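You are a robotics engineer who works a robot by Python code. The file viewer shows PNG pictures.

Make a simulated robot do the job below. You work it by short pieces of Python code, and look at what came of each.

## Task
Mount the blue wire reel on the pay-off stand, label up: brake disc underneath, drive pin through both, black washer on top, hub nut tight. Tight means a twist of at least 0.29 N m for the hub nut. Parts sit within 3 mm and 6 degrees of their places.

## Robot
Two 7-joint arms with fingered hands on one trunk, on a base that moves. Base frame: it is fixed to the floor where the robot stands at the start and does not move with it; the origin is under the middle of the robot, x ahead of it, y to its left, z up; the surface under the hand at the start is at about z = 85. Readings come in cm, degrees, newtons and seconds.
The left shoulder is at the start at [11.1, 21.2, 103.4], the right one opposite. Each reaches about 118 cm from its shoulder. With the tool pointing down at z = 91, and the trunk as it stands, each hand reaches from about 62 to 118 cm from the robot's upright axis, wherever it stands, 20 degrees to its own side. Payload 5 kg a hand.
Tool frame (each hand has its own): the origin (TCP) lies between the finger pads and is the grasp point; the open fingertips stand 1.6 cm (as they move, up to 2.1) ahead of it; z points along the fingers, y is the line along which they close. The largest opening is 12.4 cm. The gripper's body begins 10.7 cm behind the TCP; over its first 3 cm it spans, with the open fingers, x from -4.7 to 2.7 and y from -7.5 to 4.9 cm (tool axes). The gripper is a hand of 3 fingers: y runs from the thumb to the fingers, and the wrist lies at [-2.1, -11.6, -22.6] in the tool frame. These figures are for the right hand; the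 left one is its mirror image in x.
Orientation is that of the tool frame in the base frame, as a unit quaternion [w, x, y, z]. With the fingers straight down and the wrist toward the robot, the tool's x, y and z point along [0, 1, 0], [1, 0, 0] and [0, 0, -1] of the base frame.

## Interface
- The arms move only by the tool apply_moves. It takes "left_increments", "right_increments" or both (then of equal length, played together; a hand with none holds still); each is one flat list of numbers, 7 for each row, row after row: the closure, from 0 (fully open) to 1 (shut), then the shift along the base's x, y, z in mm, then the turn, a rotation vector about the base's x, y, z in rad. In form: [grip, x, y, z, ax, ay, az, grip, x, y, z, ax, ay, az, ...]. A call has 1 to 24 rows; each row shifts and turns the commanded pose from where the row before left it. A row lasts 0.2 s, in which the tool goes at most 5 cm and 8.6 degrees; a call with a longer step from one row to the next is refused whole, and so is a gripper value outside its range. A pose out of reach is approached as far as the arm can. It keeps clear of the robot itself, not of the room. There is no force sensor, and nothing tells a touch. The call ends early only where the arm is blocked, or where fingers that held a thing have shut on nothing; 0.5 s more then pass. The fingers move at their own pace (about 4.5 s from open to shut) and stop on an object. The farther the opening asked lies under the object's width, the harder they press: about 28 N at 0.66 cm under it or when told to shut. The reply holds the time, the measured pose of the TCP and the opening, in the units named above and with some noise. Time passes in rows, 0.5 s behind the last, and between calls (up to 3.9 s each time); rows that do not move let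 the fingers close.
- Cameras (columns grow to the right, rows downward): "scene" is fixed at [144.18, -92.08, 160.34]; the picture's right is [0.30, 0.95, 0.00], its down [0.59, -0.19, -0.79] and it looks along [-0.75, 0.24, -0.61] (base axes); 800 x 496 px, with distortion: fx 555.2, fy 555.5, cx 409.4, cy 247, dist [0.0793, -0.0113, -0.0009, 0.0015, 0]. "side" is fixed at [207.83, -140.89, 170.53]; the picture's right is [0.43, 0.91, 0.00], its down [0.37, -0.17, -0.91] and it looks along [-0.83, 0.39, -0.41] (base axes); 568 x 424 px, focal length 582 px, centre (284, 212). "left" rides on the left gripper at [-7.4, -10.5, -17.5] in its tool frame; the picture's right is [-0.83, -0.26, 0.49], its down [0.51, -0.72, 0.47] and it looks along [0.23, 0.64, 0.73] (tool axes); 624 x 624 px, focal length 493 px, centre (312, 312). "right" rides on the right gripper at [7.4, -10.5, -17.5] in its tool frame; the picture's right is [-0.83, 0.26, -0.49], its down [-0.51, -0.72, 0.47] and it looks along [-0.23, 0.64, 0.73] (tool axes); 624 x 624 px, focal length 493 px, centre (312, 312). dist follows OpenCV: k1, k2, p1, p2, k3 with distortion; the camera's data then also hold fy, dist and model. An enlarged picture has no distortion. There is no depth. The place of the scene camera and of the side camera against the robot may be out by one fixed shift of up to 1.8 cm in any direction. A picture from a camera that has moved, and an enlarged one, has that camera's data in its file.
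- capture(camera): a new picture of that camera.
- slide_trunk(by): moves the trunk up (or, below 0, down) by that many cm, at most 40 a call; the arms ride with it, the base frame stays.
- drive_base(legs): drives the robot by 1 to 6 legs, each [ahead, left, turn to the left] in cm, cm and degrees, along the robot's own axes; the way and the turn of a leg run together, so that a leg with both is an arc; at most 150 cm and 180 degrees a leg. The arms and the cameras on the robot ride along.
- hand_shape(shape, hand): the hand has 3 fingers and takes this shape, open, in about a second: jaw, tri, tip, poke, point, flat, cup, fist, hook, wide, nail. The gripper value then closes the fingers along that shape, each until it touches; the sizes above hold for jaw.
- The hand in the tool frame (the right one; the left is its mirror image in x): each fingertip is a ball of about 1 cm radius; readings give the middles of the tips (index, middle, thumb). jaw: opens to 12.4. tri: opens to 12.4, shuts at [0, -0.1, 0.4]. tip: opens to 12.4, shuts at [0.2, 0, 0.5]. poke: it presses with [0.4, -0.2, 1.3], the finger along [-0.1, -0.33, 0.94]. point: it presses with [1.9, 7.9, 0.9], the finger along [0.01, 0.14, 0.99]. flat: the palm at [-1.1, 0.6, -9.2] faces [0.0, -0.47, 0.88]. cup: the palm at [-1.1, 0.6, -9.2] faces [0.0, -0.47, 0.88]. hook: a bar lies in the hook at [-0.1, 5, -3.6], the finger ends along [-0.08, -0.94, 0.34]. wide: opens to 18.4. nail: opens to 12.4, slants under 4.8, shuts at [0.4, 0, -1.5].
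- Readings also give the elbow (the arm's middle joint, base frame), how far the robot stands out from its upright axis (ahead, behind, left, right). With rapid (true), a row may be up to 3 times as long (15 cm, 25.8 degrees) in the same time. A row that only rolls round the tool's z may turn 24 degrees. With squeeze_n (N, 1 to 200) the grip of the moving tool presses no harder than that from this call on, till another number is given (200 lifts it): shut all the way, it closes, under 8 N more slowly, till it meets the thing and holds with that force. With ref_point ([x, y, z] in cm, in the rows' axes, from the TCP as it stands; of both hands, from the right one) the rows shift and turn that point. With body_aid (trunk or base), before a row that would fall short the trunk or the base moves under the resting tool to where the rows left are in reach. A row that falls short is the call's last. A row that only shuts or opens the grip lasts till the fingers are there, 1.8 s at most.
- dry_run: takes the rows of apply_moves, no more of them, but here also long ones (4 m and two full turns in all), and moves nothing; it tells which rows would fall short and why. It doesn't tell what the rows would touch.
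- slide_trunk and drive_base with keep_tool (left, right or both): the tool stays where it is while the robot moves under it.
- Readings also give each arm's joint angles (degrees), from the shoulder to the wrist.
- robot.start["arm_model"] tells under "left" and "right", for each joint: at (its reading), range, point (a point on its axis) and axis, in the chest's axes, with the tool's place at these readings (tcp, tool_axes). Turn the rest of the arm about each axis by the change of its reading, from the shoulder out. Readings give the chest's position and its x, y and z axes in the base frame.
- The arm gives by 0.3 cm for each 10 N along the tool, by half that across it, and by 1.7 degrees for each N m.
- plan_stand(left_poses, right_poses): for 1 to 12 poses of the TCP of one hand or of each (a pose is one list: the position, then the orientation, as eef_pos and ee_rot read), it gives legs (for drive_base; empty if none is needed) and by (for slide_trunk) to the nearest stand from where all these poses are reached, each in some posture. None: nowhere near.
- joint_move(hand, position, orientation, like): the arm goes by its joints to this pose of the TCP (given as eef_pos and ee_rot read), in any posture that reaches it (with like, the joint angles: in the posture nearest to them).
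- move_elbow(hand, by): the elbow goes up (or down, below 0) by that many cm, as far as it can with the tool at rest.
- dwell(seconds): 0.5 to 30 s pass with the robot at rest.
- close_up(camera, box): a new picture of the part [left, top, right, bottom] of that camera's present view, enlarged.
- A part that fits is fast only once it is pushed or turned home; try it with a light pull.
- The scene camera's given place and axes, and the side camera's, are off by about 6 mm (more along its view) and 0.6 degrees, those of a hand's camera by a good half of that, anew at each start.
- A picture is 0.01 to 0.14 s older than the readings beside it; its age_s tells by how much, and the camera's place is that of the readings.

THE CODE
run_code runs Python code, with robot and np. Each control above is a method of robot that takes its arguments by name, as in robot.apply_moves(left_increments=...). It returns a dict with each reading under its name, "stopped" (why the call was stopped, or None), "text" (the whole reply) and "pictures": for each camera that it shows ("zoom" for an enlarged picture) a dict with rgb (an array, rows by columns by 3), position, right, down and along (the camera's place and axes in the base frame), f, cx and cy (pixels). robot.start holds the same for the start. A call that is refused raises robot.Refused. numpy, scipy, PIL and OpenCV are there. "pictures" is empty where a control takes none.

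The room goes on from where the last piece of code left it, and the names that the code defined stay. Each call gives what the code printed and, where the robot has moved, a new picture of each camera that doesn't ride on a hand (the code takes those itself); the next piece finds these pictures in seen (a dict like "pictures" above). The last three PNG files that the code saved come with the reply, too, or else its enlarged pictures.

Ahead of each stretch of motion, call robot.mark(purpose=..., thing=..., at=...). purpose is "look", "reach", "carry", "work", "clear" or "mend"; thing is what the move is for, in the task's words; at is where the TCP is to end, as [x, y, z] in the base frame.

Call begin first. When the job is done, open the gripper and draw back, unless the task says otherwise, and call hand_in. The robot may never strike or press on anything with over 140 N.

Request:
begin()

```text
The code runs in /workdir/runs/start0.
time: 0.0
left_eef_pos: [67.99, -13.63, 121.44]
left_ee_rot: [-0.001, 0.707, 0.707, 0.0]
left_width: 12.38
left_shape: jaw
left_fingertips: [[-0.91, 7.05, 0.42], [1.58, 7.1, 0.48], [-0.01, -7.26, 0.17]]
left_joint angles: [151.9, 11.6, -65.9, 92.0, -103.8, 111.2, -105.1]
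left_elbow: [54.07, 27.52, 123.22]
right_eef_pos: [45.59, -51.23, 119.08]
right_ee_rot: [0.0, 0.707, 0.707, 0.0]
right_width: 12.38
right_shape: jaw
right_fingertips: [[0.88, 7.11, 0.43], [-1.65, 7.15, 0.5], [0.0, -7.16, 0.23]]
right_joint angles: [41.7, 89.3, 56.4, 115.7, 99.6, -110.3, 27.0]
right_elbow: [12.78, -68.96, 106.16]
trunk travel left (down, up): [-22.4, 34.0]
robot x, y, heading: [-0.07, -0.13, -0.1]
stands out: [77.6, 30.3, 35.9, 76.7]
chest position: [9.51, -0.04, 104.74]
chest axes: [[0.7799, 0.0, -0.6259], [0.0, 1.0, 0.0], [0.6259, 0.0, 0.7799]]
at 0 s; pictures: scene, side
```

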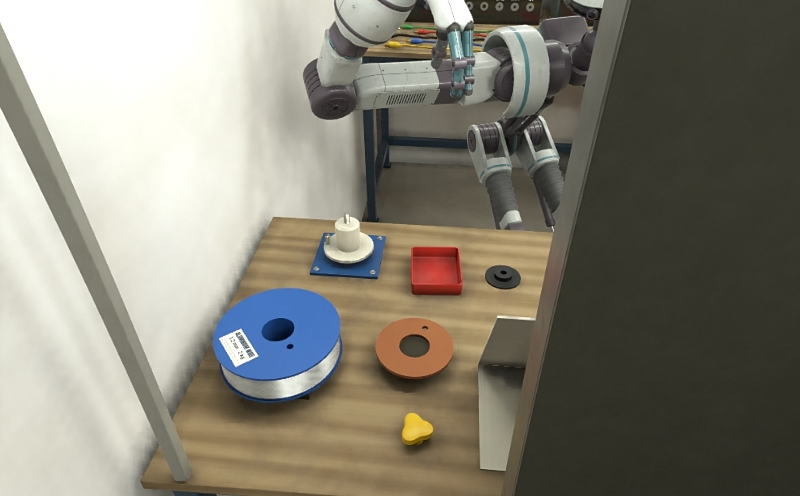

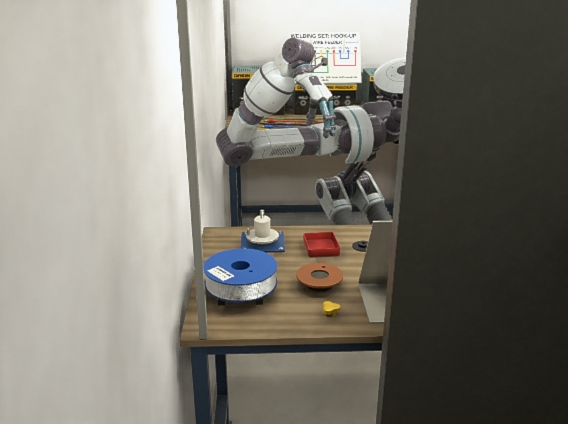

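```python
from PIL import Image
import json
print(robot.start.keys())
for k,v in robot.start.items():
    if k not in('pictures','text'): print(k,v)
for c,p in robot.start['pictures'].items():
    print(c,{k:v for k,v in p.items() if k!='rgb'})
def save(p,n): Image.fromarray(p['rgb']).save(n)
Z={}
for n,b in dict(stand=[295,200,405,290],reel=[200,270,360,420],disc=[360,300,470,400]).items():
    r=robot.close_up(camera='scene',box=b); Z[n]=r['pictures']['zoom']; save(Z[n],n+'.png')
    print({k:v for k,v in Z[n].items() if k!='rgb'},Z[n]['rgb'].shape)
```

```text
dict_keys(['stopped', 'text', 'time', 'left_eef_pos', 'left_ee_rot', 'left_width', 'left_shape', 'left_fingertips', 'left_joint angles', 'left_elbow', 'right_eef_pos', 'right_ee_rot', 'right_width', 'right_shape', 'right_fingertips', 'right_joint angles', 'right_elbow', 'trunk travel left (down, up)', 'robot x, y, heading', 'stands out', 'chest position', 'chest axes', 'pictures', 'arm_model'])
stopped None
time 0.0
left_eef_pos [67.99, -13.63, 121.44]
left_ee_rot [-0.001, 0.707, 0.707, 0.0]
left_width 12.38
left_shape jaw
left_fingertips [[-0.91, 7.05, 0.42], [1.58, 7.1, 0.48], [-0.01, -7.26, 0.17]]
left_joint angles [151.9, 11.6, -65.9, 92.0, -103.8, 111.2, -105.1]
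left_elbow [54.07, 27.52, 123.22]
right_eef_pos [45.59, -51.23, 119.08]
right_ee_rot [0.0, 0.707, 0.707, 0.0]
right_width 12.38
right_shape jaw
right_fingertips [[0.88, 7.11, 0.43], [-1.65, 7.15, 0.5], [0.0, -7.16, 0.23]]
right_joint angles [41.7, 89.3, 56.4, 115.7, 99.6, -110.3, 27.0]
right_elbow [12.78, -68.96, 106.16]
trunk travel left (down, up) [-22.4, 34.0]
robot x, y, heading [-0.07, -0.13, -0.1]
stands out [77.6, 30.3, 35.9, 76.7]
chest position [9.51, -0.04, 104.74]
chest axes [[0.7799, 0.0, -0.6259], [0.0, 1.0, 0.0], [0.6259, 0.0, 0.7799]]
arm_model {'left': {'at': [151.86, 11.63, -65.86, 92.04, -103.79, 111.16, -105.07], 'range': [[-66.0, 170.0], [-23.0, 147.0], [-147.0, 147.0], [2.0, 144.0], [-164.0, 164.0], [-115.0, 115.0], [-172.0, 172.0]], 'point': [[2.0, 12.79, 0.0], [2.0, 21.17, 0.0], [8.63, 24.06, 12.4], [23.12, 27.6, 42.59], [20.64, 15.49, 50.32], [11.93, -11.55, 60.05], [17.26, -11.55, 58.69]], 'axis': [[0.0, -1.0, 0.0], [-0.8818, 0.0, 0.4716], [-0.4619, -0.2015, -0.8637], [0.8436, -0.4005, -0.3577], [0.2901, 0.9005, -0.324], [0.2378, 0.2601, 0.9359], [-0.9692, 0.0, 0.2462]], 'slides': [False, False, False, False, False, False, False], 'tcp': [35.07, -13.69, 49.7], 'tool_axes': [[0.0, 1.0, 0.0], [0.7799, 0.0, 0.6259], [0.6259, 0.0, -0.7799]]}, 'right': {'at': [41.69, 89.35, 56.44, 115.74, 99.63, -110.31, 27.01], 'range': [[-66.0, 170.0], [-23.0, 147.0], [-147.0, 147.0], [2.0, 144.0], [-164.0, 164.0], [-115.0, 115.0], [-172.0, 172.0]], 'point': [[2.0, -12.8, 0.0], [2.0, -21.17, 0.0], [2.11, -35.52, -0.12], [1.85, -69.04, 3.15], [-0.19, -66.28, 17.32], [-4.11, -53.49, 44.2], [1.22, -53.49, 42.85]], 'axis': [[0.0, -1.0, 0.0], [-0.7467, 0.0, -0.6651], [0.0076, -0.9999, -0.0085], [-0.9899, -0.0063, -0.1415], [-0.1307, 0.4258, 0.8953], [0.1118, -0.891, 0.44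], [0.9692, 0.0, -0.2463]], 'slides': [False, False, False, False, False, False, False], 'tcp': [19.03, -51.36, 33.86], 'tool_axes': [[0.0, 1.0, 0.0001], [0.78, 0.0, 0.6258], [0.6258, 0.0, -0.78]]}}
scene {'position': array([144.18, -92.08, 160.34]), 'right': array([0.3043, 0.9526, 0.    ]), 'down': array([ 0.5856, -0.187 , -0.7887]), 'along': array([-0.7513,  0.24  , -0.6148]), 'f': 555.2, 'cx': 409.4, 'cy': 247.0, 'fy': 555.5, 'dist': array([ 0.0793, -0.0113, -0.0009,  0.0015,  0.    ]), 'model': 'radial', 'age_s': 0.041}
right {'position': array([ 35.11, -44.1 , 136.66]), 'right': array([ 0.2621, -0.8296,  0.4931]), 'down': array([-0.7216, -0.5077, -0.4708]), 'along': array([ 0.6408, -0.2324, -0.7317]), 'f': 493.3, 'cx': 312.0, 'cy': 312.0, 'age_s': 0.038}
left {'position': array([ 57.54, -21.05, 139.01]), 'right': array([-0.2616, -0.8301, -0.4924]), 'down': array([-0.722 ,  0.5068, -0.471 ]), 'along': array([ 0.6405,  0.2322, -0.7319]), 'f': 493.3, 'cx': 312.0, 'cy': 312.0, 'age_s': 0.037}
side {'position': array([ 207.83, -140.89,  170.53]), 'right': array([0.4251, 0.9052, 0.    ]), 'down': array([ 0.3676, -0.1726, -0.9138]), 'along': array([-0.8272,  0.3884, -0.4061]), 'f': 582.5, 'cx': 284.0, 'cy': 212.0, 'age_s': 0.023}
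{'position': array([144.18, -92.08, 160.34]), 'right': array([0.3043, 0.9526, 0.    ]), 'down': array([ 0.5856, -0.187 , -0.7887]), 'along': array([-0.7513,  0.24  , -0.6148]), 'f': 3080.9, 'cx': 728.7, 'cy': 260.5, 'age_s': 0.041} (499, 800, 3)
{'position': array([144.18, -92.08, 160.34]), 'right': array([0.3043, 0.9526, 0.    ]), 'down': array([ 0.5856, -0.187 , -0.7887]), 'along': array([-0.7513,  0.24  , -0.6148]), 'f': 1861.4, 'cx': 830.1, 'cy': -76.7, 'age_s': 0.041} (499, 800, 3)
{'position': array([144.18, -92.08, 160.34]), 'right': array([0.3043, 0.9526, 0.    ]), 'down': array([ 0.5856, -0.187 , -0.7887]), 'along': array([-0.7513,  0.24  , -0.6148]), 'f': 2792.7, 'cx': 372.0, 'cy': -266.3, 'age_s': 0.041} (499, 800, 3)
at 0 s; pictures: stand.png, reel.png, disc.png
```

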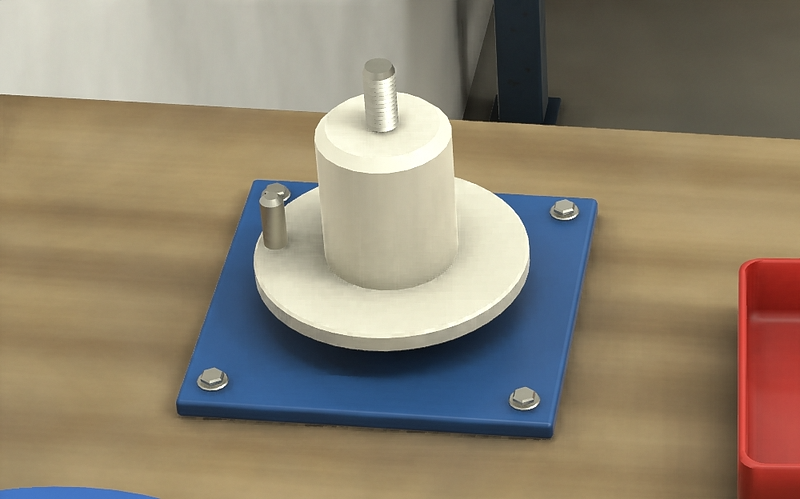

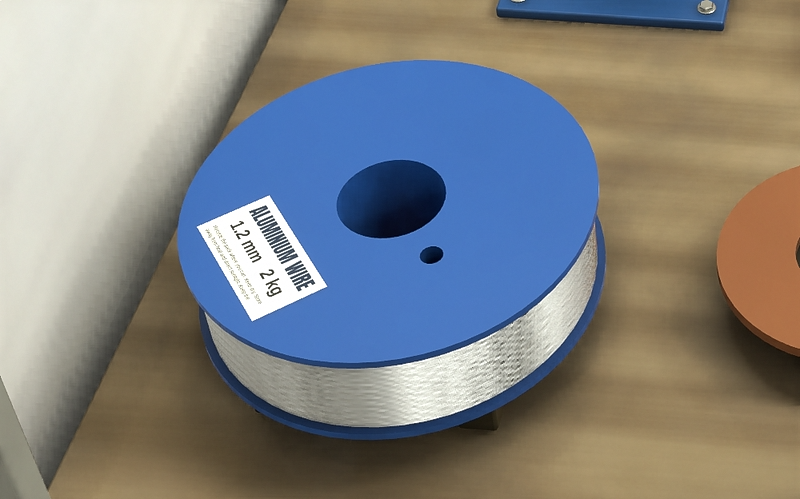

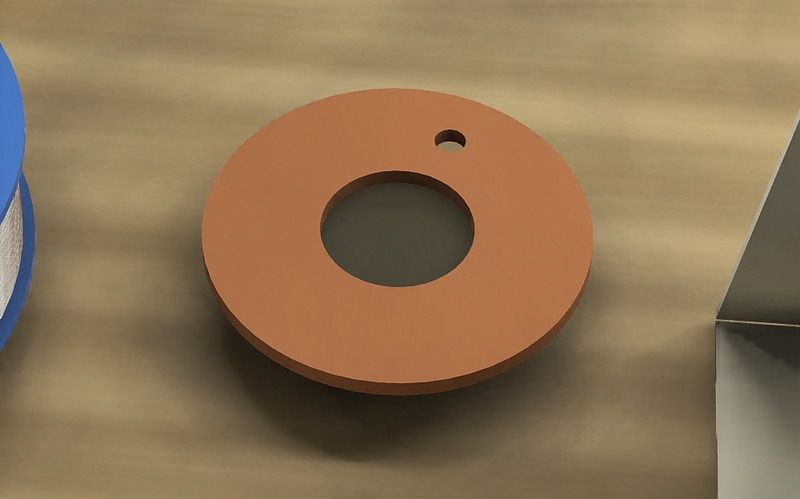

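```python
for n,b in dict(washer=[470,252,540,302],nut=[385,402,455,457]).items():
    r=robot.close_up(camera='scene',box=b); Z[n]=r['pictures']['zoom']; save(Z[n],n+'.png')
    print({k:v for k,v in Z[n].items() if k!='rgb'},Z[n]['rgb'].shape)
r=robot.close_up(camera='side',box=[180,190,400,350]); Z['side']=r['pictures']['zoom']; save(Z['side'],'side.png')
print({k:v for k,v in Z['side'].items() if k!='rgb'},Z['side']['rgb'].shape)
```

```text
{'position': array([144.18, -92.08, 160.34]), 'right': array([0.3043, 0.9526, 0.    ]), 'down': array([ 0.5856, -0.187 , -0.7887]), 'along': array([-0.7513,  0.24  , -0.6148]), 'f': 5554.4, 'cx': -552.5, 'cy': -50.1, 'age_s': 0.041} (499, 800, 3)
{'position': array([144.18, -92.08, 160.34]), 'right': array([0.3043, 0.9526, 0.    ]), 'down': array([ 0.5856, -0.187 , -0.7887]), 'along': array([-0.7513,  0.24  , -0.6148]), 'f': 5145.4, 'cx': 303.3, 'cy': -1427.1, 'age_s': 0.041} (499, 800, 3)
{'position': array([ 207.83, -140.89,  170.53]), 'right': array([0.4251, 0.9052, 0.    ]), 'down': array([ 0.3676, -0.1726, -0.9138]), 'along': array([-0.8272,  0.3884, -0.4061]), 'f': 1503.8, 'cx': 268.5, 'cy': 62.3, 'age_s': 0.023} (424, 568, 3)
at 0 s; pictures: washer.png, nut.png, side.png
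```

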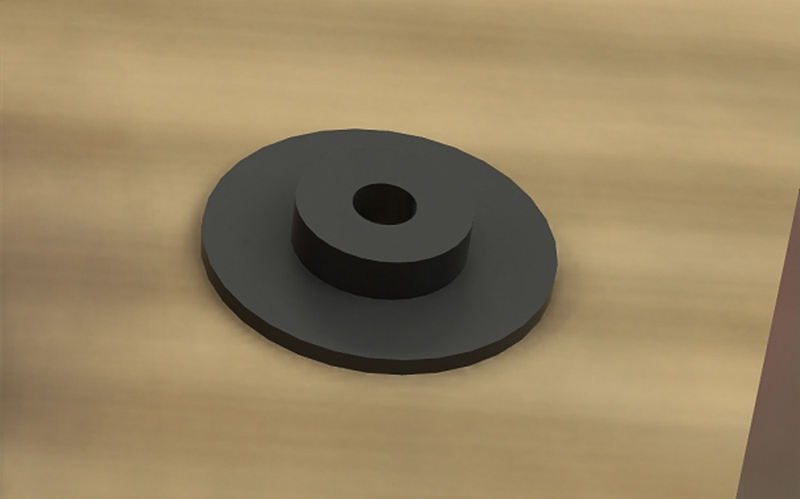

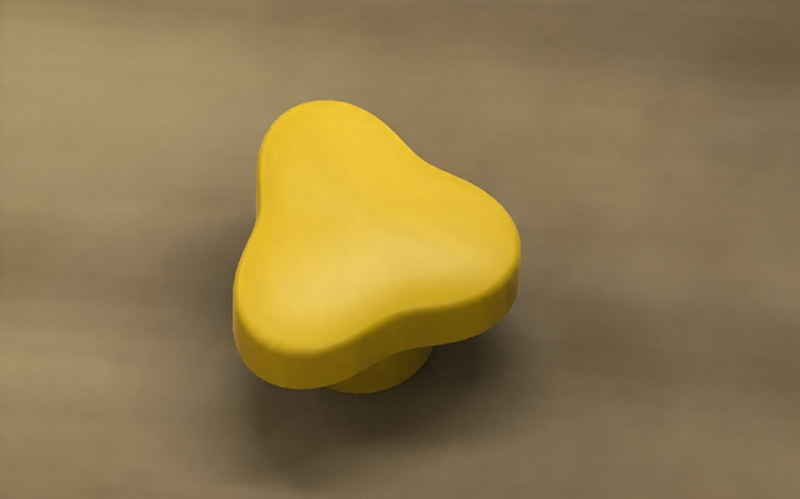

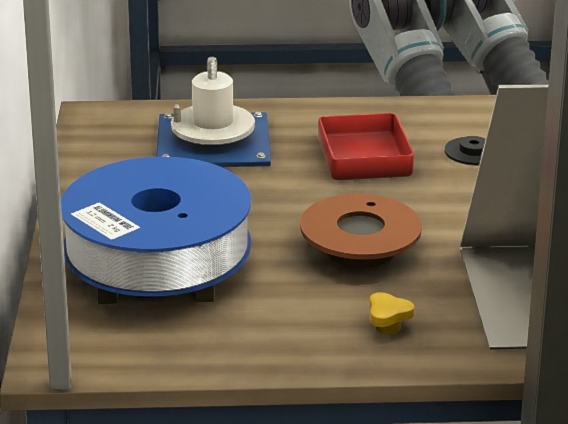

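```python
H={}
for c in ('left','right'):
    H[c+'0']=robot.capture(camera=c)['pictures'][c]; save(H[c+'0'],c+'0.png')
```

```text
at 0 s; pictures: left0.png, right0.png
```

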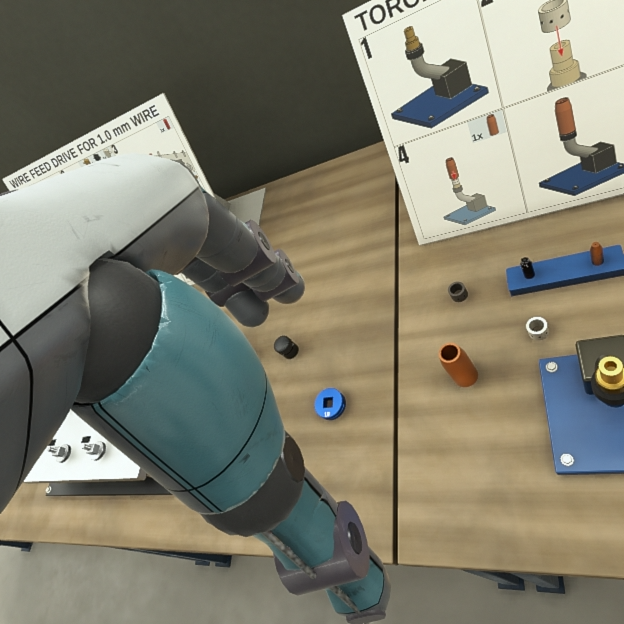

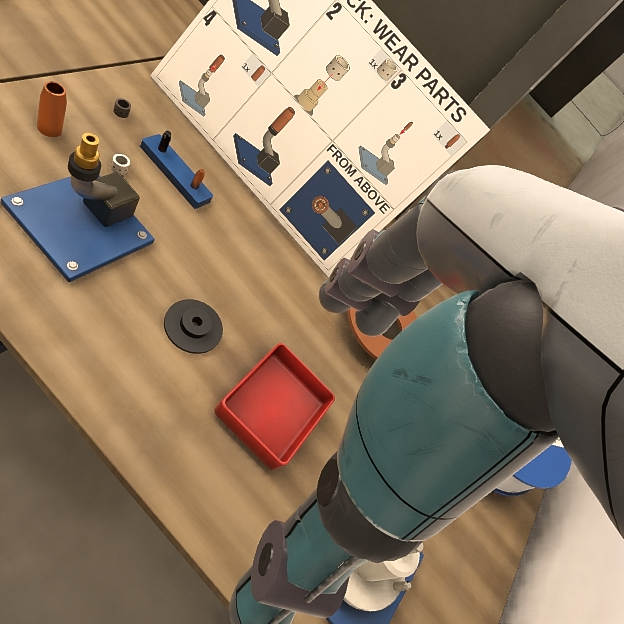

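```python
import cv2
from scipy.optimize import least_squares
from scipy.spatial.transform import Rotation as Rot
def ray(p,u,v):
    if 'dist' in p and p['dist'] is not None:
        K=np.array([[p['f'],0,p['cx']],[0,p.get('fy',p['f']),p['cy']],[0,0,1]])
        x,y=cv2.undistortPoints(np.array([[[u,v]]],float),K,np.array(p['dist']))[0,0]
    else:
        x,y=(u-p['cx'])/p['f'],(v-p['cy'])/p['f']
    d=np.array(p['right'])*x+np.array(p['down'])*y+np.array(p['along'])
    return np.array(p['position'],float),d/np.linalg.norm(d)
def onz(p,u,v,z):
    o,d=ray(p,u,v); return o+d*(z-o[2])/d[2]
def proj(p,X):
    X=np.atleast_2d(X)-np.array(p['position'])
    x=X@np.array(p['right']);y=X@np.array(p['down']);z=X@np.array(p['along'])
    x=x/z;y=y/z
    if 'dist' in p and p['dist'] is not None:
        k1,k2,p1,p2,k3=p['dist'];r2=x*x+y*y;k=1+k1*r2+k2*r2*r2+k3*r2**3
        x,y=x*k+2*p1*x*y+p2*(r2+2*x*x),y*k+p1*(r2+2*y*y)+2*p2*x*y
    return np.stack([p['f']*x+p['cx'],p.get('fy',p['f'])*y+p['cy']],1)
def tri(obs):
    A=np.zeros((3,3));b=np.zeros(3)
    R=[ray(*o) for o in obs]
    for o,d in R:
        M=np.eye(3)-np.outer(d,d);A+=M;b+=M@o
    X=np.linalg.solve(A,b)
    return X,[round(float(np.linalg.norm((np.eye(3)-np.outer(d,d))@(X-o))),2) for o,d in R]
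np.set_printoptions(precision=2,suppress=True,linewidth=150)
S0=robot.start['pictures']['scene'];D0=robot.start['pictures']['side']
print('washer hole',tri([(Z['washer'],385,204),(H['right0'],197,321)]),tri([(Z['washer'],385,204),(Z['side'],472,141)]))
print('stud top',tri([(Z['stand'],379,66),(Z['side'],212,59)]))
print('reel hole',tri([(Z['reel'],391,199),(Z['side'],156,201)]))
print('disc hole',tri([(Z['disc'],397,229),(Z['side'],361,222)]))
print('tray corners',tri([(S0,412,247),(H['right0'],278,467)]),tri([(S0,460,248),(H['right0'],216,410)]),tri([(S0,463,285),(H['right0'],281,345)]))
for n,(u,v) in dict(tc1=(273,217),tc2=(141,483),post=(182,477),te=(550,232),sign1=(480,469),sign2=(479,365)).items(): print(n,onz(S0,u,v,85))
```

```text
washer hole (array([ 68.04, -47.28,  86.66]), [0.39, 0.39]) (array([ 66.67, -46.71,  85.25]), [0.19, 0.19])
stud top (array([ 51.42, -75.55,  96.12]), [0.52, 0.52])
reel hole (array([ 77.14, -92.96,  93.24]), [0.43, 0.43])
disc hole (array([ 82.75, -71.3 ,  88.14]), [0.28, 0.28])
tray corners (array([ 56.07, -62.66,  87.77]), [0.68, 0.68]) (array([ 58.86, -53.39,  87.53]), [0.14, 0.14]) (array([ 70.39, -57.39,  87.93]), [0.16, 0.16])
tc1 [ 31.36 -89.85  85.  ]
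tc2 [  91.97 -114.99   85.  ]
post [  92.89 -109.64   85.  ]
te [ 56.56 -30.56  85.  ]
sign1 [104.96 -68.85  85.  ]
sign2 [ 87.35 -61.31  85.  ]
at 0 s; pictures: none, as the robot has not moved
```

```python
def zoom(cam,box,name=None):
    p=robot.close_up(camera=cam,box=box)['pictures']['zoom']
    if name: Z[name]=p; save(p,name+'.png')
    return p
zoom('side',[200,25,410,185],'sarm');zoom('side',[195,240,290,315],'sreel');zoom('scene',[280,0,600,230],'arm')
```

```text
at 0 s; pictures: sarm.png, sreel.png, arm.png
```

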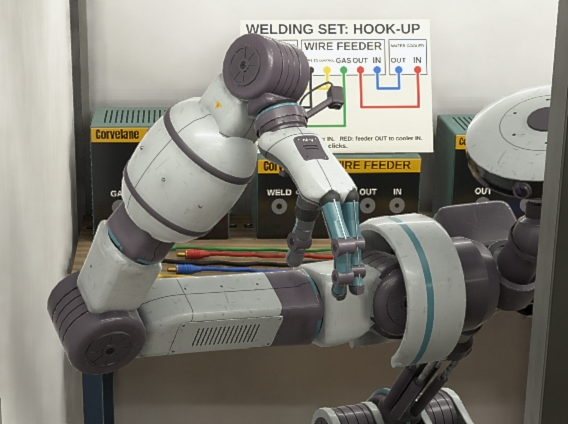

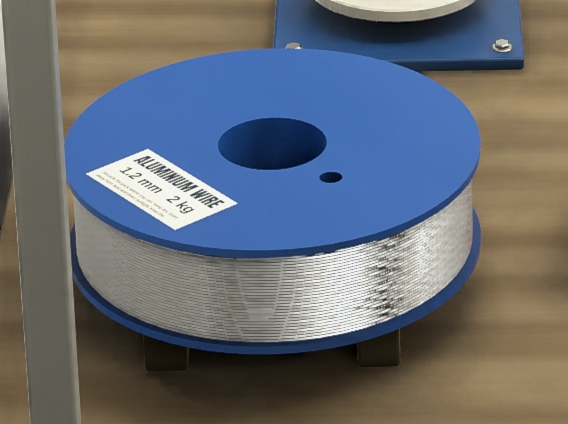

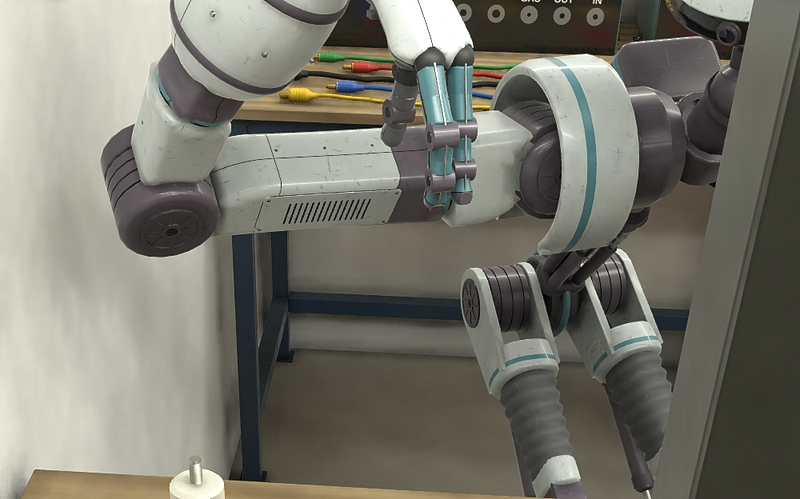

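```python
from scipy.ndimage import map_coordinates, gaussian_filter
from PIL import ImageDraw
def circ(c,r,a,nrm=None):
    a=np.asarray(a);P=np.stack([r*np.cos(a),r*np.sin(a),0*a],1)
    if nrm is not None: P=Rot.from_rotvec([nrm[0],nrm[1],0]).apply(P)
    return P+np.array(c)
def snap(p,pts,nr,w=4,thr=6,sig=0.8):
    im=gaussian_filter(p['rgb'].astype(float),(sig,sig,0));out=[]
    t=np.arange(-w,w+.01,0.25)
    for q,n in zip(pts,nr):
        xy=q[None]+t[:,None]*n[None]
        if xy.min()<1 or xy[:,0].max()>im.shape[1]-2 or xy[:,1].max()>im.shape[0]-2: continue
        v=np.stack([map_coordinates(im[...,k],[xy[:,1],xy[:,0]],order=1) for k in range(3)],1)
        g=np.linalg.norm(v[4:]-v[:-4],axis=1);i=g.argmax()
        if g[i]>thr and 0<i<len(g)-1:
            lo=max(0,i-4);hi=min(len(g),i+5);ww=np.clip(g[lo:hi]-0.6*g[i],0,None)
            out.append(q+n*(ww@t[lo+2:hi+2])/ww.sum())
    return np.array(out)
def ell(p,seed,w=4,arcs=None,thr=6,N=120):
    """seed: >=5 px points. returns edge px points on the ellipse; arcs: image angles (deg; 0 right, 90 down) to keep"""
    pts=np.array(seed,np.float32)
    for it in range(3):
        (cx,cy),(A,B),an=cv2.fitEllipseDirect(pts.astype(np.float32));an=np.radians(an)
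        a=np.linspace(0,2*np.pi,N,endpoint=False);R=np.array([[np.cos(an),-np.sin(an)],[np.sin(an),np.cos(an)]])
        q=(R@np.stack([A/2*np.cos(a),B/2*np.sin(a)])).T;n=(R@np.stack([np.cos(a)/A,np.sin(a)/B])).T;n/=np.linalg.norm(n,axis=1)[:,None]
        if arcs:
            ia=np.degrees(np.arctan2(q[:,1],q[:,0]))%360;m=np.zeros(N,bool)
            for lo,hi in arcs: m|=((ia-lo)%360)<=((hi-lo)%360)
            q=q[m];n=n[m]
        pts=snap(p,q+[cx,cy],n,w=[w,max(2,w*.6),1.75][it],thr=thr)
    return pts
def show(p,name,sets,scale=1,box=None):
    im=Image.fromarray(p['rgb']);o=np.zeros(2)
    if box: im=im.crop(box);o=np.array(box[:2])
    im=im.resize((int(im.width*scale),int(im.height*scale)),Image.LANCZOS);d=ImageDraw.Draw(im)
    cols=['red','lime','yellow','magenta','cyan','orange','white']
    for i,s in enumerate(sets):
        for q in s:
            x,y=(q-o+.5)*scale-.5;d.ellipse([x-.8,y-.8,x+.8,y+.8],fill=cols[i%7])
    im.save(name)
def fitz(p,pts,z):
    P=np.array([onz(p,u,v,z)[:2] for u,v in pts])
    r=least_squares(lambda x:np.linalg.norm(P-x[:2],axis=1)-x[2],[*P.mean(0),3],loss='soft_l1',f_scale=.02)
    return r.x,round(float(np.std(r.fun)),3)
E={}
E['reel','reel_top']=ell(Z['reel'],[(178,235),(420,60),(598,185),(340,363),(240,125),(540,290),(220,315)],arcs=None)
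E['reel','reel_bore']=ell(Z['reel'],[(337,205),(400,160),(446,192),(385,238),(355,175),(430,220)])
E['reel','reel_hole']=ell(Z['reel'],[(420,257),(433,246),(443,254),(430,264),(424,249),(440,260)],w=3,N=40)
E['disc','disc_top']=ell(Z['disc'],[(202,232),(397,88),(593,235),(397,383),(260,127),(540,335)])
E['disc','disc_bore']=ell(Z['disc'],[(320,229),(397,170),(475,229),(397,287),(343,187),(452,270)])
E['disc','disc_hole']=ell(Z['disc'],[(434,140),(450,129),(466,140),(450,152),(439,132),(461,148)],w=3,N=40)
E['disc','disc_bot']=ell(Z['disc'],[(203,245),(397,101),(592,247),(397,395),(260,352),(540,348)],arcs=[(30,150)])
E['stand','plat_top']=ell(Z['stand'],[(254,255),(392,170),(529,250),(390,338),(300,316),(490,308),(490,190)],arcs=[(310,190)],thr=3)
E['stand','plat_bot']=ell(Z['stand'],[(255,268),(392,183),(529,263),(390,351),(300,329),(490,321)],arcs=[(20,160)],thr=3)
E['washer','w_top']=ell(Z['washer'],[(202,228),(355,129),(557,258),(400,360),(260,315),(500,178)])
E['washer','w_bot']=ell(Z['washer'],[(202,243),(355,144),(557,273),(400,375),(260,331),(500,193)],arcs=[(30,160)])
E['washer','w_hole']=ell(Z['washer'],[(353,203),(382,183),(417,206),(388,225),(362,189),(407,220)],w=3,thr=3,N=60)
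E['washer','w_boss']=ell(Z['washer'],[(294,200),(380,146),(475,210),(390,262),(325,244),(450,248)],w=3,thr=3,arcs=[(10,175)])
E['sreel','reel_top']=ell(Z['sreel'],[(65,148),(272,49),(481,145),(272,249),(125,80),(430,210)],arcs=[(190,170)])
E['sreel','reel_bore']=ell(Z['sreel'],[(218,145),(272,118),(327,143),(272,170),(235,125),(310,162)])
E['sreel','reel_hole']=ell(Z['sreel'],[(319,178),(330,172),(342,177),(330,183),(322,174),(339,181)],w=2.5,N=40)
for (k,n),z in zip(list(E),[93.2]*3+[88.1]*3+[87.5,89,88.4,85.4,85,86.4,86.4]+[93.2]*3): print(k,n,z,fitz(Z[k],E[k,n],z),len(E[k,n]))
for k in ('reel','stand','washer'): show(Z[k],'o_'+k+'.png',[v for (a,b),v in E.items() if a==k])
print('wall foot',[onz(Z['arm'],u,v,0) for u,v in [(232,478),(238,400)]],[onz(D0,u,v,0) for u,v in [(229,222)]])
```

```text
reel reel_top 93.2 (array([ 76.52, -93.22,  10.17]), 0.034) 119
reel reel_bore 93.2 (array([ 76.51, -93.21,   2.65]), 0.009) 120
reel reel_hole 93.2 (array([ 80.84, -91.86,   0.55]), 0.004) 40
disc disc_top 88.1 (array([ 82.38, -71.45,   6.69]), 0.02) 120
disc disc_bore 88.1 (array([ 82.38, -71.44,   2.65]), 0.008) 120
disc disc_hole 88.1 (array([ 79.08, -68.39,   0.55]), 0.004) 40
disc disc_bot 87.5 (array([ 82.38, -71.41,   6.71]), 0.005) 36
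stand plat_top 89 (array([ 52.57, -76.2 ,   5.17]), 0.02) 86
stand plat_bot 88.4 (array([ 52.57, -76.17,   5.18]), 0.007) 39
washer w_top 85.4 (array([ 67.71, -47.55,   3.61]), 0.014) 116
washer w_bot 85 (array([ 67.7 , -47.52,   3.62]), 0.005) 36
washer w_hole 86.4 (array([ 67.7 , -47.53,   0.65]), 0.003) 60
washer w_boss 86.4 (array([ 67.7 , -47.53,   1.81]), 0.005) 52
sreel reel_top 93.2 (array([ 77.5 , -92.74,   9.91]), 0.041) 104
sreel reel_bore 93.2 (array([ 77.48, -92.76,   2.57]), 0.018) 120
sreel reel_hole 93.2 (array([ 81.7 , -91.46,   0.52]), 0.008) 40
wall foot [array([-79.2 , -45.01,   0.  ]), array([-111.35,  -35.49,    0.  ])] [array([-140.29,  -19.61,    0.  ])]
at 0 s; pictures: o_reel.png, o_stand.png, o_washer.png
```

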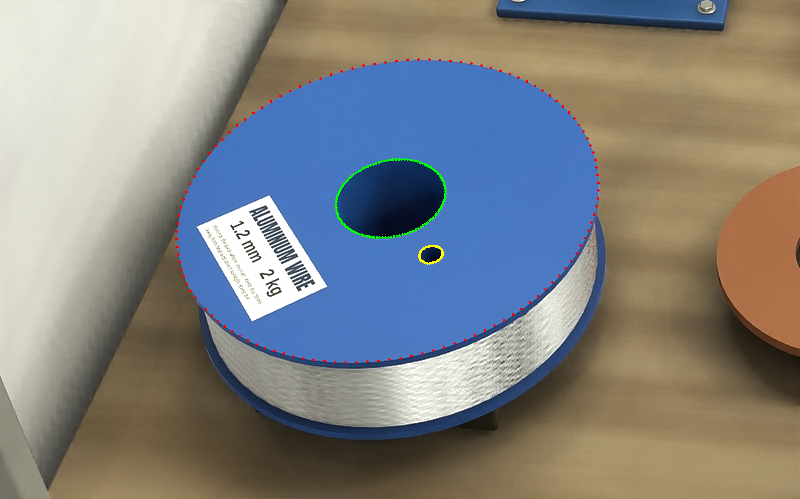

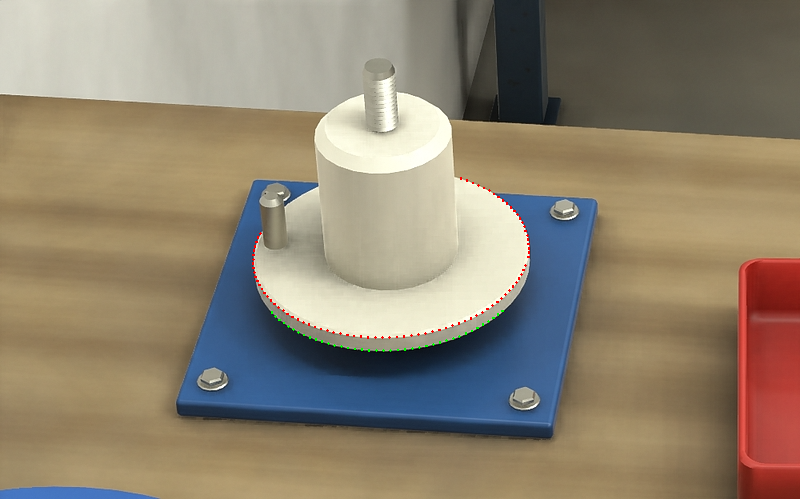

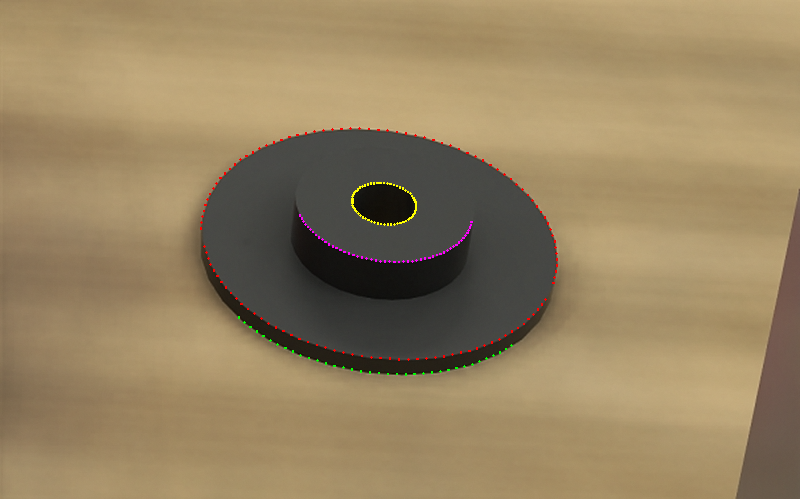

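```python
ps=Z['stand']
for n,uv,z in [('pinbase',(275,243),89),('c1',(177,403),86),('c2',(552,425),86),('c3',(598,199),86),('c4',(252,180),86)]: print(n,onz(ps,*uv,z))
def zat(p,xy,u,v):
    r=least_squares(lambda z:proj(p,[xy[0],xy[1],z[0]])[0]-[u,v],[90]);return r.x[0].round(2),r.fun
c=np.array([52.57,-76.2])
print('stud top',zat(ps,c,379,66),'stud base',zat(ps,c,382,123),'pin top',zat(ps,onz(ps,275,243,89),271,195))
pin=onz(ps,275,243,89)[:2]-c;print(np.degrees(np.arctan2(pin[1],pin[0])),np.linalg.norm(pin))
AM=robot.start['arm_model']
def fk(h,q,cp,cR):
    m=AM[h];dq=np.radians(np.array(q)-m['at']);R=np.eye(3);t=np.zeros(3);P=[]
    for i in range(7):
        p=np.array(m['point'][i]);P.append(R@p+t)
        Ri=cv2.Rodrigues(np.array(m['axis'][i])*dq[i])[0]
        t=R@(p-Ri@p)+t;R=R@Ri
    P.append(R@np.array(m['tcp'])+t)
    return np.array(P)@cR.T+cp, cR@R@np.array(m['tool_axes']).T
st=robot.start
cp=np.array(st['chest position']);cR=np.array(st['chest axes']).T
for h in('left','right'):
    P,R=fk(h,st[h+'_joint angles'],cp,cR);print(P,R,(P[5]-P[7])@R,np.linalg.norm(P[3]-P[1]),np.linalg.norm(P[5]-P[3]))
r=robot.dry_run(right_increments=[0,370,-200,-200,0,0,-0.9]);print(r)
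print(robot.plan_stand(left_poses=[[80,-85,94,0,.707,.707,0]],right_poses=[[74,-100,94,0,.707,.707,0]]))
zoom('right',[440,420,624,624],'rw');zoom('side',[160,150,300,260],'sw');zoom('scene',[80,380,260,496],'cw')
```

```text
pinbase [ 50.73 -80.3   89.  ]
c1 [ 55.29 -85.14  86.  ]
c2 [ 60.72 -72.23  86.  ]
c3 [ 47.89 -66.85  86.  ]
c4 [ 42.38 -79.88  86.  ]
stud top (np.float64(97.45), array([-3.22,  0.27])) stud base (np.float64(94.94), array([-1.38,  0.12])) pin top (np.float64(91.27), array([-1.48,  0.17]))
-114.12293310159903 4.492143665579403
[[ 11.07  12.75 103.49]
 [ 11.07  21.13 103.49]
 [ 24.    24.01 109.02]
 [ 54.19  27.53 123.51]
 [ 57.09  15.42 131.09]
 [ 56.4  -11.63 144.12]
 [ 59.7  -11.62 139.72]
 [ 67.97 -13.73 121.56]] [[-0.  1.  0.]
 [ 1.  0.  0.]
 [ 0.  0. -1.]] [  2.14 -11.57 -22.56] 47.97182184836777 44.303363044431094
[[ 11.07 -12.84 103.49]
 [ 11.07 -21.21 103.49]
 [ 11.08 -35.56 103.31]
 [ 12.93 -69.08 106.  ]
 [ 20.21 -66.34 118.32]
 [ 34.   -53.59 141.75]
 [ 37.31 -53.59 137.36]
 [ 45.57 -51.44 119.21]] [[ 0.  1. -0.]
 [ 1. -0.  0.]
 [ 0. -0. -1.]] [ -2.13 -11.58 -22.55] 47.97376215771222 44.299183886577254
{'stopped': None, 'text': 'every row is in reach\nright fingertips at the last pose, as now bent (base frame): [[87.7, -76.4, 98.8], [85.8, -78.0, 98.7], [78.1, -65.7, 99.0]]', 'every row is in reach': '', 'right fingertips at the last pose, as now bent (base frame)': [[87.7, -76.4, 98.8], [85.8, -78.0, 98.7], [78.1, -65.7, 99.0]], 'pictures': {}}
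{'stopped': None, 'text': 'legs: [[15.0, -45.0, 0.0]]\nby: 0.0', 'legs': [[15.0, -45.0, 0.0]], 'by': 0.0, 'pictures': {}}
at 0 s; pictures: scene, side, rw.png, sw.png, cw.png
```

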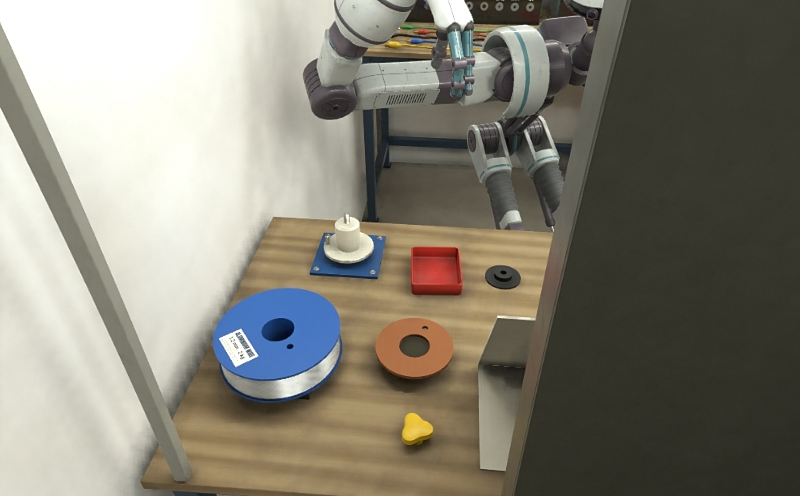

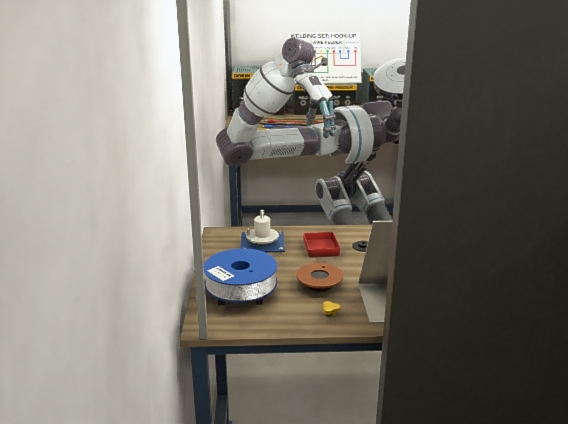

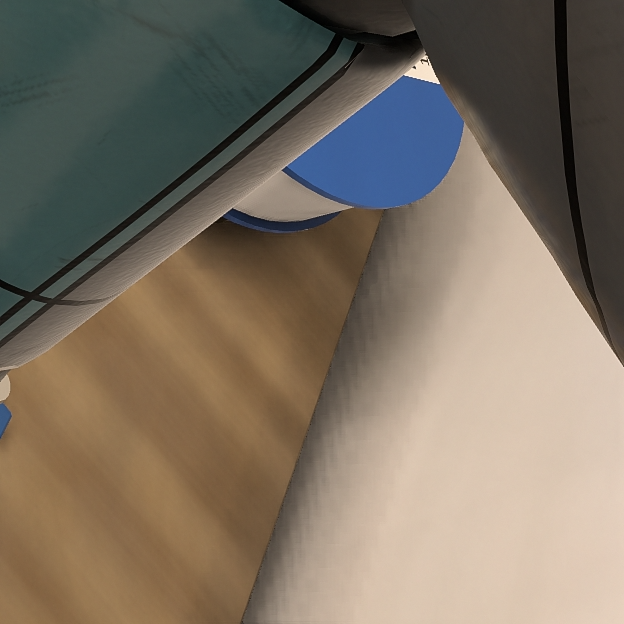

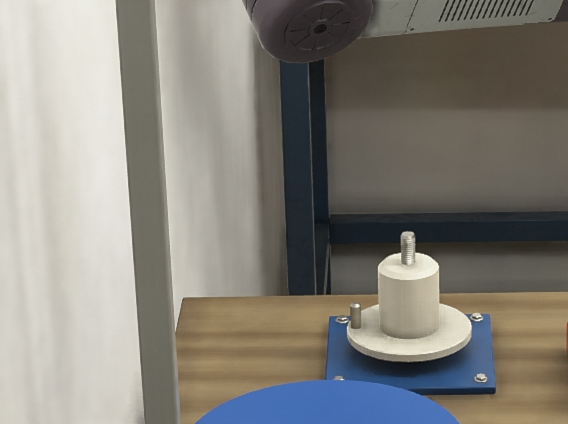

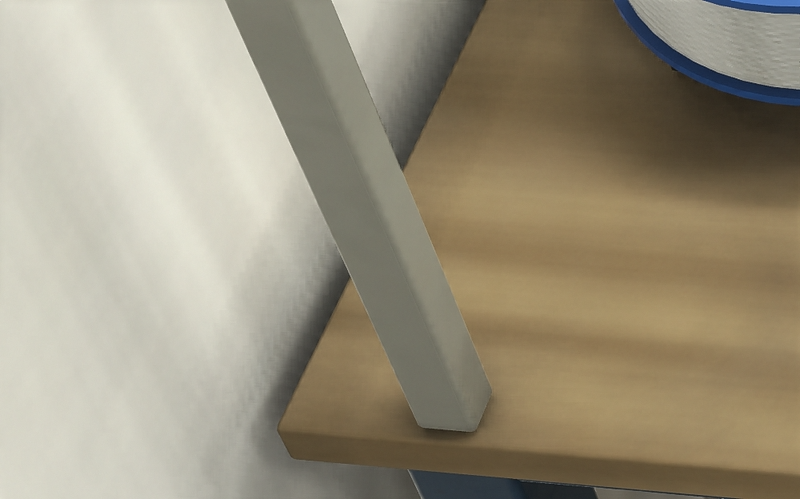

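```python
TH=np.radians(-22.6);TO=np.array([31.4,-89.9,0]);TR=Rot.from_euler('z',TH).as_matrix()
toT=lambda X:(np.array(X)-TO)@TR
toB=lambda X:np.array(X)@TR.T+TO
sg=tri([(S0,498,317),(Z['side'],499,86),(H['right0'],490,127)]);print('sign top',sg,toT(sg[0]))
sg=tri([(S0,479,365),(Z['side'],461,248),(H['right0'],328,278)]);print('sign foot',sg,toT(sg[0]))
print('nut',tri([(Z['nut'],362,225),(Z['side'],389,305)]),toT(onz(Z['nut'],362,225,88.5)))
# wire radius
p=Z['sreel']
a=np.radians(np.linspace(-90,50,60))
c=np.array([77.5,-92.74])
show(p,'o.png',[proj(p,circ([*c,z],r,a)) for z,r in[(93.2,9.91),(92.85,9.91),(87.75,9.91),(88.1,9.91),(88.1,9.5)]],scale=2)
def Rz(a): return Rot.from_euler('z',a,degrees=True).as_matrix()
RD=np.array([[0,1,0],[1,0,0],[0,0,-1.]])
def chuck(h,c,psi,tilt,ro=7.9):
    s=1 if h=='left' else -1
    R=Rz(psi-90)@Rot.from_euler('x',-s*tilt,degrees=True).as_matrix()@RD
    return np.array(c)+Rz(psi-90)@np.array([0,s*ro,0]),R
def geo(h,pos,R,S,sw):
    s=1 if h=='left' else -1
    W=pos+R@np.array([2.13*s,-11.58,-22.55]);v=W-S;L=np.linalg.norm(v);u=v/L
    if L>91: return None
    a=(47.97**2-44.3**2+L*L)/(2*L);rr=np.sqrt(47.97**2-a*a)
    dn=np.array([0,0,-1.]);dn-=u*(dn@u);dn/=np.linalg.norm(dn);out=np.cross(u,dn)*s
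    El=S+a*u+rr*(np.cos(np.radians(sw))*dn+np.sin(np.radians(sw))*out)
    f=(W-El)/44.3;ax=R@np.array([0,.602,.799])
    return El,W,np.degrees(np.arccos(f@ax)),L
def lowest(h,pos,R,S):
    for sw in range(0,181,5):
        g=geo(h,pos,R,S,sw)
        if g is None: return None
        if g[2]<107: return sw,g
for d0,n0,hd,sz in[(-36,62,-35,135),(-40,56,-30,135),(-40,56,-30,125)]:
  print('==',d0,n0,hd,sz)
  for nm,c,psi in[('pick',[43,14.3,92],55),('over',[14.3,20.8,104],-10),('down',[14.3,20.8,95],-10),('re',[14.3,20.8,95],70),('end',[14.3,20.8,94],5)]:
    for h in('left','right'):
        S=np.array([d0,n0,sz])+Rz(hd)@[3,21.2 if h=='left' else -21.2,0]
        o=lowest(h,*chuck(h,c,psi,20),S)
        print(nm,h,o and (o[0],o[1][0].round(),o[1][1].round(),round(o[1][2]),round(o[1][3])))
```

```text
sign top (array([101.43, -66.92, 111.6 ]), [0.19, 0.3, 0.34]) [ 55.82  48.13 111.6 ]
sign foot (array([ 87.71, -61.2 ,  85.07]), [0.31, 0.19, 0.23]) [40.96 48.13 85.07]
nut (array([ 97.21, -75.85,  87.23]), [0.22, 0.22]) [56.12 38.1  88.5 ]
== -36 62 -35 135
pick left (0, array([  8.,  59., 102.]), array([ 44.,  35., 112.]), 67, 81)
pick right (0, array([-15.,  27., 102.]), array([ 23.,   7., 112.]), 64, 81)
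over left (5, array([  6.,  56., 102.]), array([ 34.,  29., 124.]), 106, 74)
over right (100, array([-25.,  -0., 136.]), array([ -1.,  35., 124.]), 104, 47)
down left (0, array([ 3., 56., 99.]), array([ 34.,  29., 115.]), 101, 76)
down right (0, array([-35.,  41.,  88.]), array([ -1.,  35., 115.]), 104, 49)
re left (0, array([-13.,  68.,  89.]), array([  9.,  41., 115.]), 86, 51)
re right (0, array([-31.,  31.,  91.]), array([ -3.,   8., 115.]), 91, 59)
end left (0, array([-0., 60., 96.]), array([ 31.,  34., 114.]), 96, 71)
end right (0, array([-38.,  41.,  88.]), array([ -4.,  31., 114.]), 94, 48)
== -40 56 -30 135
pick left (0, array([  5.,  56., 104.]), array([ 44.,  35., 112.]), 66, 83)
pick right (0, array([-16.,  23., 102.]), array([ 23.,   7., 112.]), 64, 81)
over left (10, array([  5.,  56., 103.]), array([ 34.,  29., 124.]), 106, 75)
over right (105, array([-20.,  -2., 139.]), array([ -1.,  35., 124.]), 103, 48)
down left (0, array([ -0.,  54., 100.]), array([ 34.,  29., 115.]), 104, 77)
down right (95, array([-21.,  -3., 127.]), array([ -1.,  35., 115.]), 106, 51)
re left (0, array([-17.,  65.,  89.]), array([  9.,  41., 115.]), 86, 52)
re right (0, array([-34.,  27.,  90.]), array([ -3.,   8., 115.]), 89, 57)
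end left (0, array([-3., 57., 97.]), array([ 31.,  34., 114.]), 98, 73)
end right (0, array([-39.,  35.,  88.]), array([ -4.,  31., 114.]), 98, 49)
== -40 56 -30 125
pick left (0, array([ 7., 55., 96.]), array([ 44.,  35., 112.]), 75, 81)
pick right (0, array([-14.,  22.,  94.]), array([ 23.,   7., 112.]), 74, 78)
over left (20, array([11., 57., 99.]), array([ 34.,  29., 124.]), 106, 75)
over right (110, array([-21.,  -2., 138.]), array([ -1.,  35., 124.]), 103, 47)
down left (10, array([ 5., 55., 94.]), array([ 34.,  29., 115.]), 106, 75)
down right (105, array([-20.,  -2., 129.]), array([ -1.,  35., 115.]), 104, 48)
re left (0, array([-12.,  60.,  81.]), array([  9.,  41., 115.]), 99, 49)
re right (0, array([-28.,  24.,  83.]), array([ -3.,   8., 115.]), 101, 54)
end left (0, array([ 0., 55., 90.]), array([ 31.,  34., 114.]), 106, 70)
end right (90, array([-27.,  -7., 119.]), array([ -4.,  31., 114.]), 104, 45)
at 0 s; pictures: o.png
```

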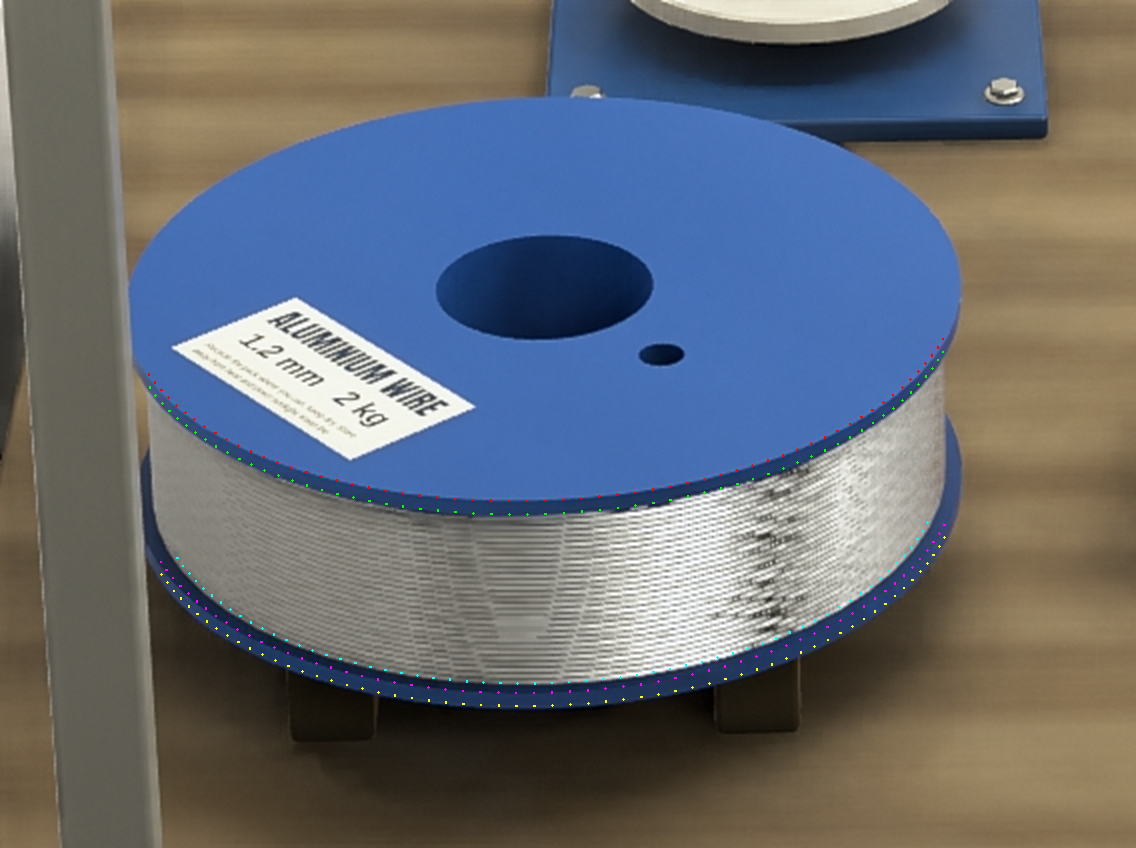

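```python
from scipy.spatial.transform import Slerp
def q2R(q): return Rot.from_quat([q[1],q[2],q[3],q[0]]).as_matrix()
def R2q(R): q=Rot.from_matrix(R).as_quat();return [q[3],q[0],q[1],q[2]]
last=dict(robot.start)
CMD={h:[np.array(last[h+'_eef_pos']),RD.copy(),0.0] for h in('left','right')}
def pose(h,r=None):
    r=r or last;return np.array(r[h+'_eef_pos']),q2R(r[h+'_ee_rot'])
def rep(r,hs=('left','right')):
    global last
    if 'left_eef_pos' in r: last=r
    print('t',r.get('time'),'stopped:',r['stopped'],'| chest',r.get('chest position'))
    ex=[l for l in r['text'].split('\n') if not l.startswith(('left_','right_','time','trunk','robot x','stands','chest'))]
    if ex: print('  ',ex)
    for h in hs:
        p,R=pose(h);print(' ',h,p,'err',p-CMD[h][0],np.degrees(Rot.from_matrix(R@CMD[h][1].T).as_rotvec()),'w',r[h+'_width'],'elbowT',toT(r[h+'_elbow']).round(),'\n     q',r[h+'_joint angles'],'tips',r[h+'_fingertips'])
def rows_of(h,seq):
    p,R,g=CMD[h];out=[]
    for p2,R2,g2 in seq:
        out+=[float(g2),*map(float,(np.array(p2)-p)*10),*map(float,Rot.from_matrix(R2@R.T).as_rotvec())];p,R=np.array(p2),R2
    return out
def play(dry=False,quiet=False,**kw):
    seqs={h:kw.pop(h) for h in('left','right') if h in kw}
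    n=len(next(iter(seqs.values())))
    if dry:
        k=int(np.ceil(n/24));idx=list(range(n-1,-1,-k))[::-1]
        r=robot.dry_run(**{h+'_increments':rows_of(h,[s[i] for i in idx]) for h,s in seqs.items()});print(r['text']);return 'every row is in reach' in r['text']
    for i in range(0,n,24):
        r=robot.apply_moves(**{h+'_increments':rows_of(h,s[i:i+24]) for h,s in seqs.items()},**kw)
        for h,s in seqs.items(): e=s[i:i+24][-1];CMD[h]=[np.array(e[0],float),e[1],e[2]]
        if r['stopped']: break
    if quiet and not r['stopped']: globals()['last']=r
    else: rep(r,list(seqs))
    return r
def ease(n):
    v=np.minimum(1,np.minimum(np.arange(1,n+1),np.arange(n,0,-1))/2.5);return np.cumsum(v)/v.sum()
def path(h,wps,step=4.,ang=7.,n=None,start=None,smooth=True):
    W=[start or CMD[h]]+[[np.array(w[0],float),w[1],w[2]] for w in wps]
    L=[max(np.linalg.norm(b[0]-a[0])/step,np.degrees(Rot.from_matrix(b[1]@a[1].T).magnitude())/ang,1e-3) for a,b in zip(W,W[1:])]
    T=np.r_[0,np.cumsum(L)];n=n or int(np.ceil(T[-1]+1.6))
    sl=Slerp(T,Rot.from_matrix([w[1] for w in W]));ts=np.clip(ease(n)*T[-1],0,T[-1])
    P=np.array([[np.interp(t,T,[w[0][k] for w in W]) for k in range(3)] for t in ts])
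    if smooth and n>4: Q=np.vstack([W[0][0],P]);P[:-1]=.25*Q[:-2]+.5*Q[1:-1]+.25*Q[2:]
    return [(P[i],sl(t).as_matrix(),float(np.interp(t,T,[w[2] for w in W]))) for i,t in enumerate(ts)]
def snapH(h,name):
    r=robot.capture(camera=h);p=r['pictures'][h];p['cam']=h;H[name]=p;save(p,name+'.png');return r
robot.mark(purpose='reach',thing='brake disc',at=[82.6,-71.3,88.2])
r=robot.hand_shape(shape='wide',hand='right');rep(r,['right'])
play(right=path('right',[([52,-66,117],Rz(-60)@RD,0.15)]))
r=snapH('right','r1');print(r['text'])
```

```text
t 0.9 stopped: None | chest [9.51, -0.04, 104.74]
  right [ 45.59 -51.24 119.08] err [ 0.   -0.01  0.  ] [0. 0. 0.] w 18.1 elbowT [-25.  12. 106.] 
     q [41.7, 89.4, 56.4, 115.7, 99.6, -110.3, 27.0] tips [[0.89, 10.0, -1.65], [-1.6, 9.87, -1.57], [0.07, -10.17, -1.93]]
t 6.9 stopped: None | chest [7.91, 0.04, 110.97]
   ["right joints allow a turn about the tool's z of: [0.0, -130.0]"]
  right [ 51.96 -66.19 117.19] err [-0.04 -0.19  0.19] [ 0.03 -0.11  0.02] w 15.66 elbowT [-26.  12. 112.] 
     q [-60.2, 89.1, 135.9, 110.8, 64.7, -116.3, 62.7] tips [[0.85, 8.73, -0.58], [-1.44, 8.82, -0.66], [-0.01, -8.79, -0.84]]
taken
at 7 s; pictures: scene, side, r1.png
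```

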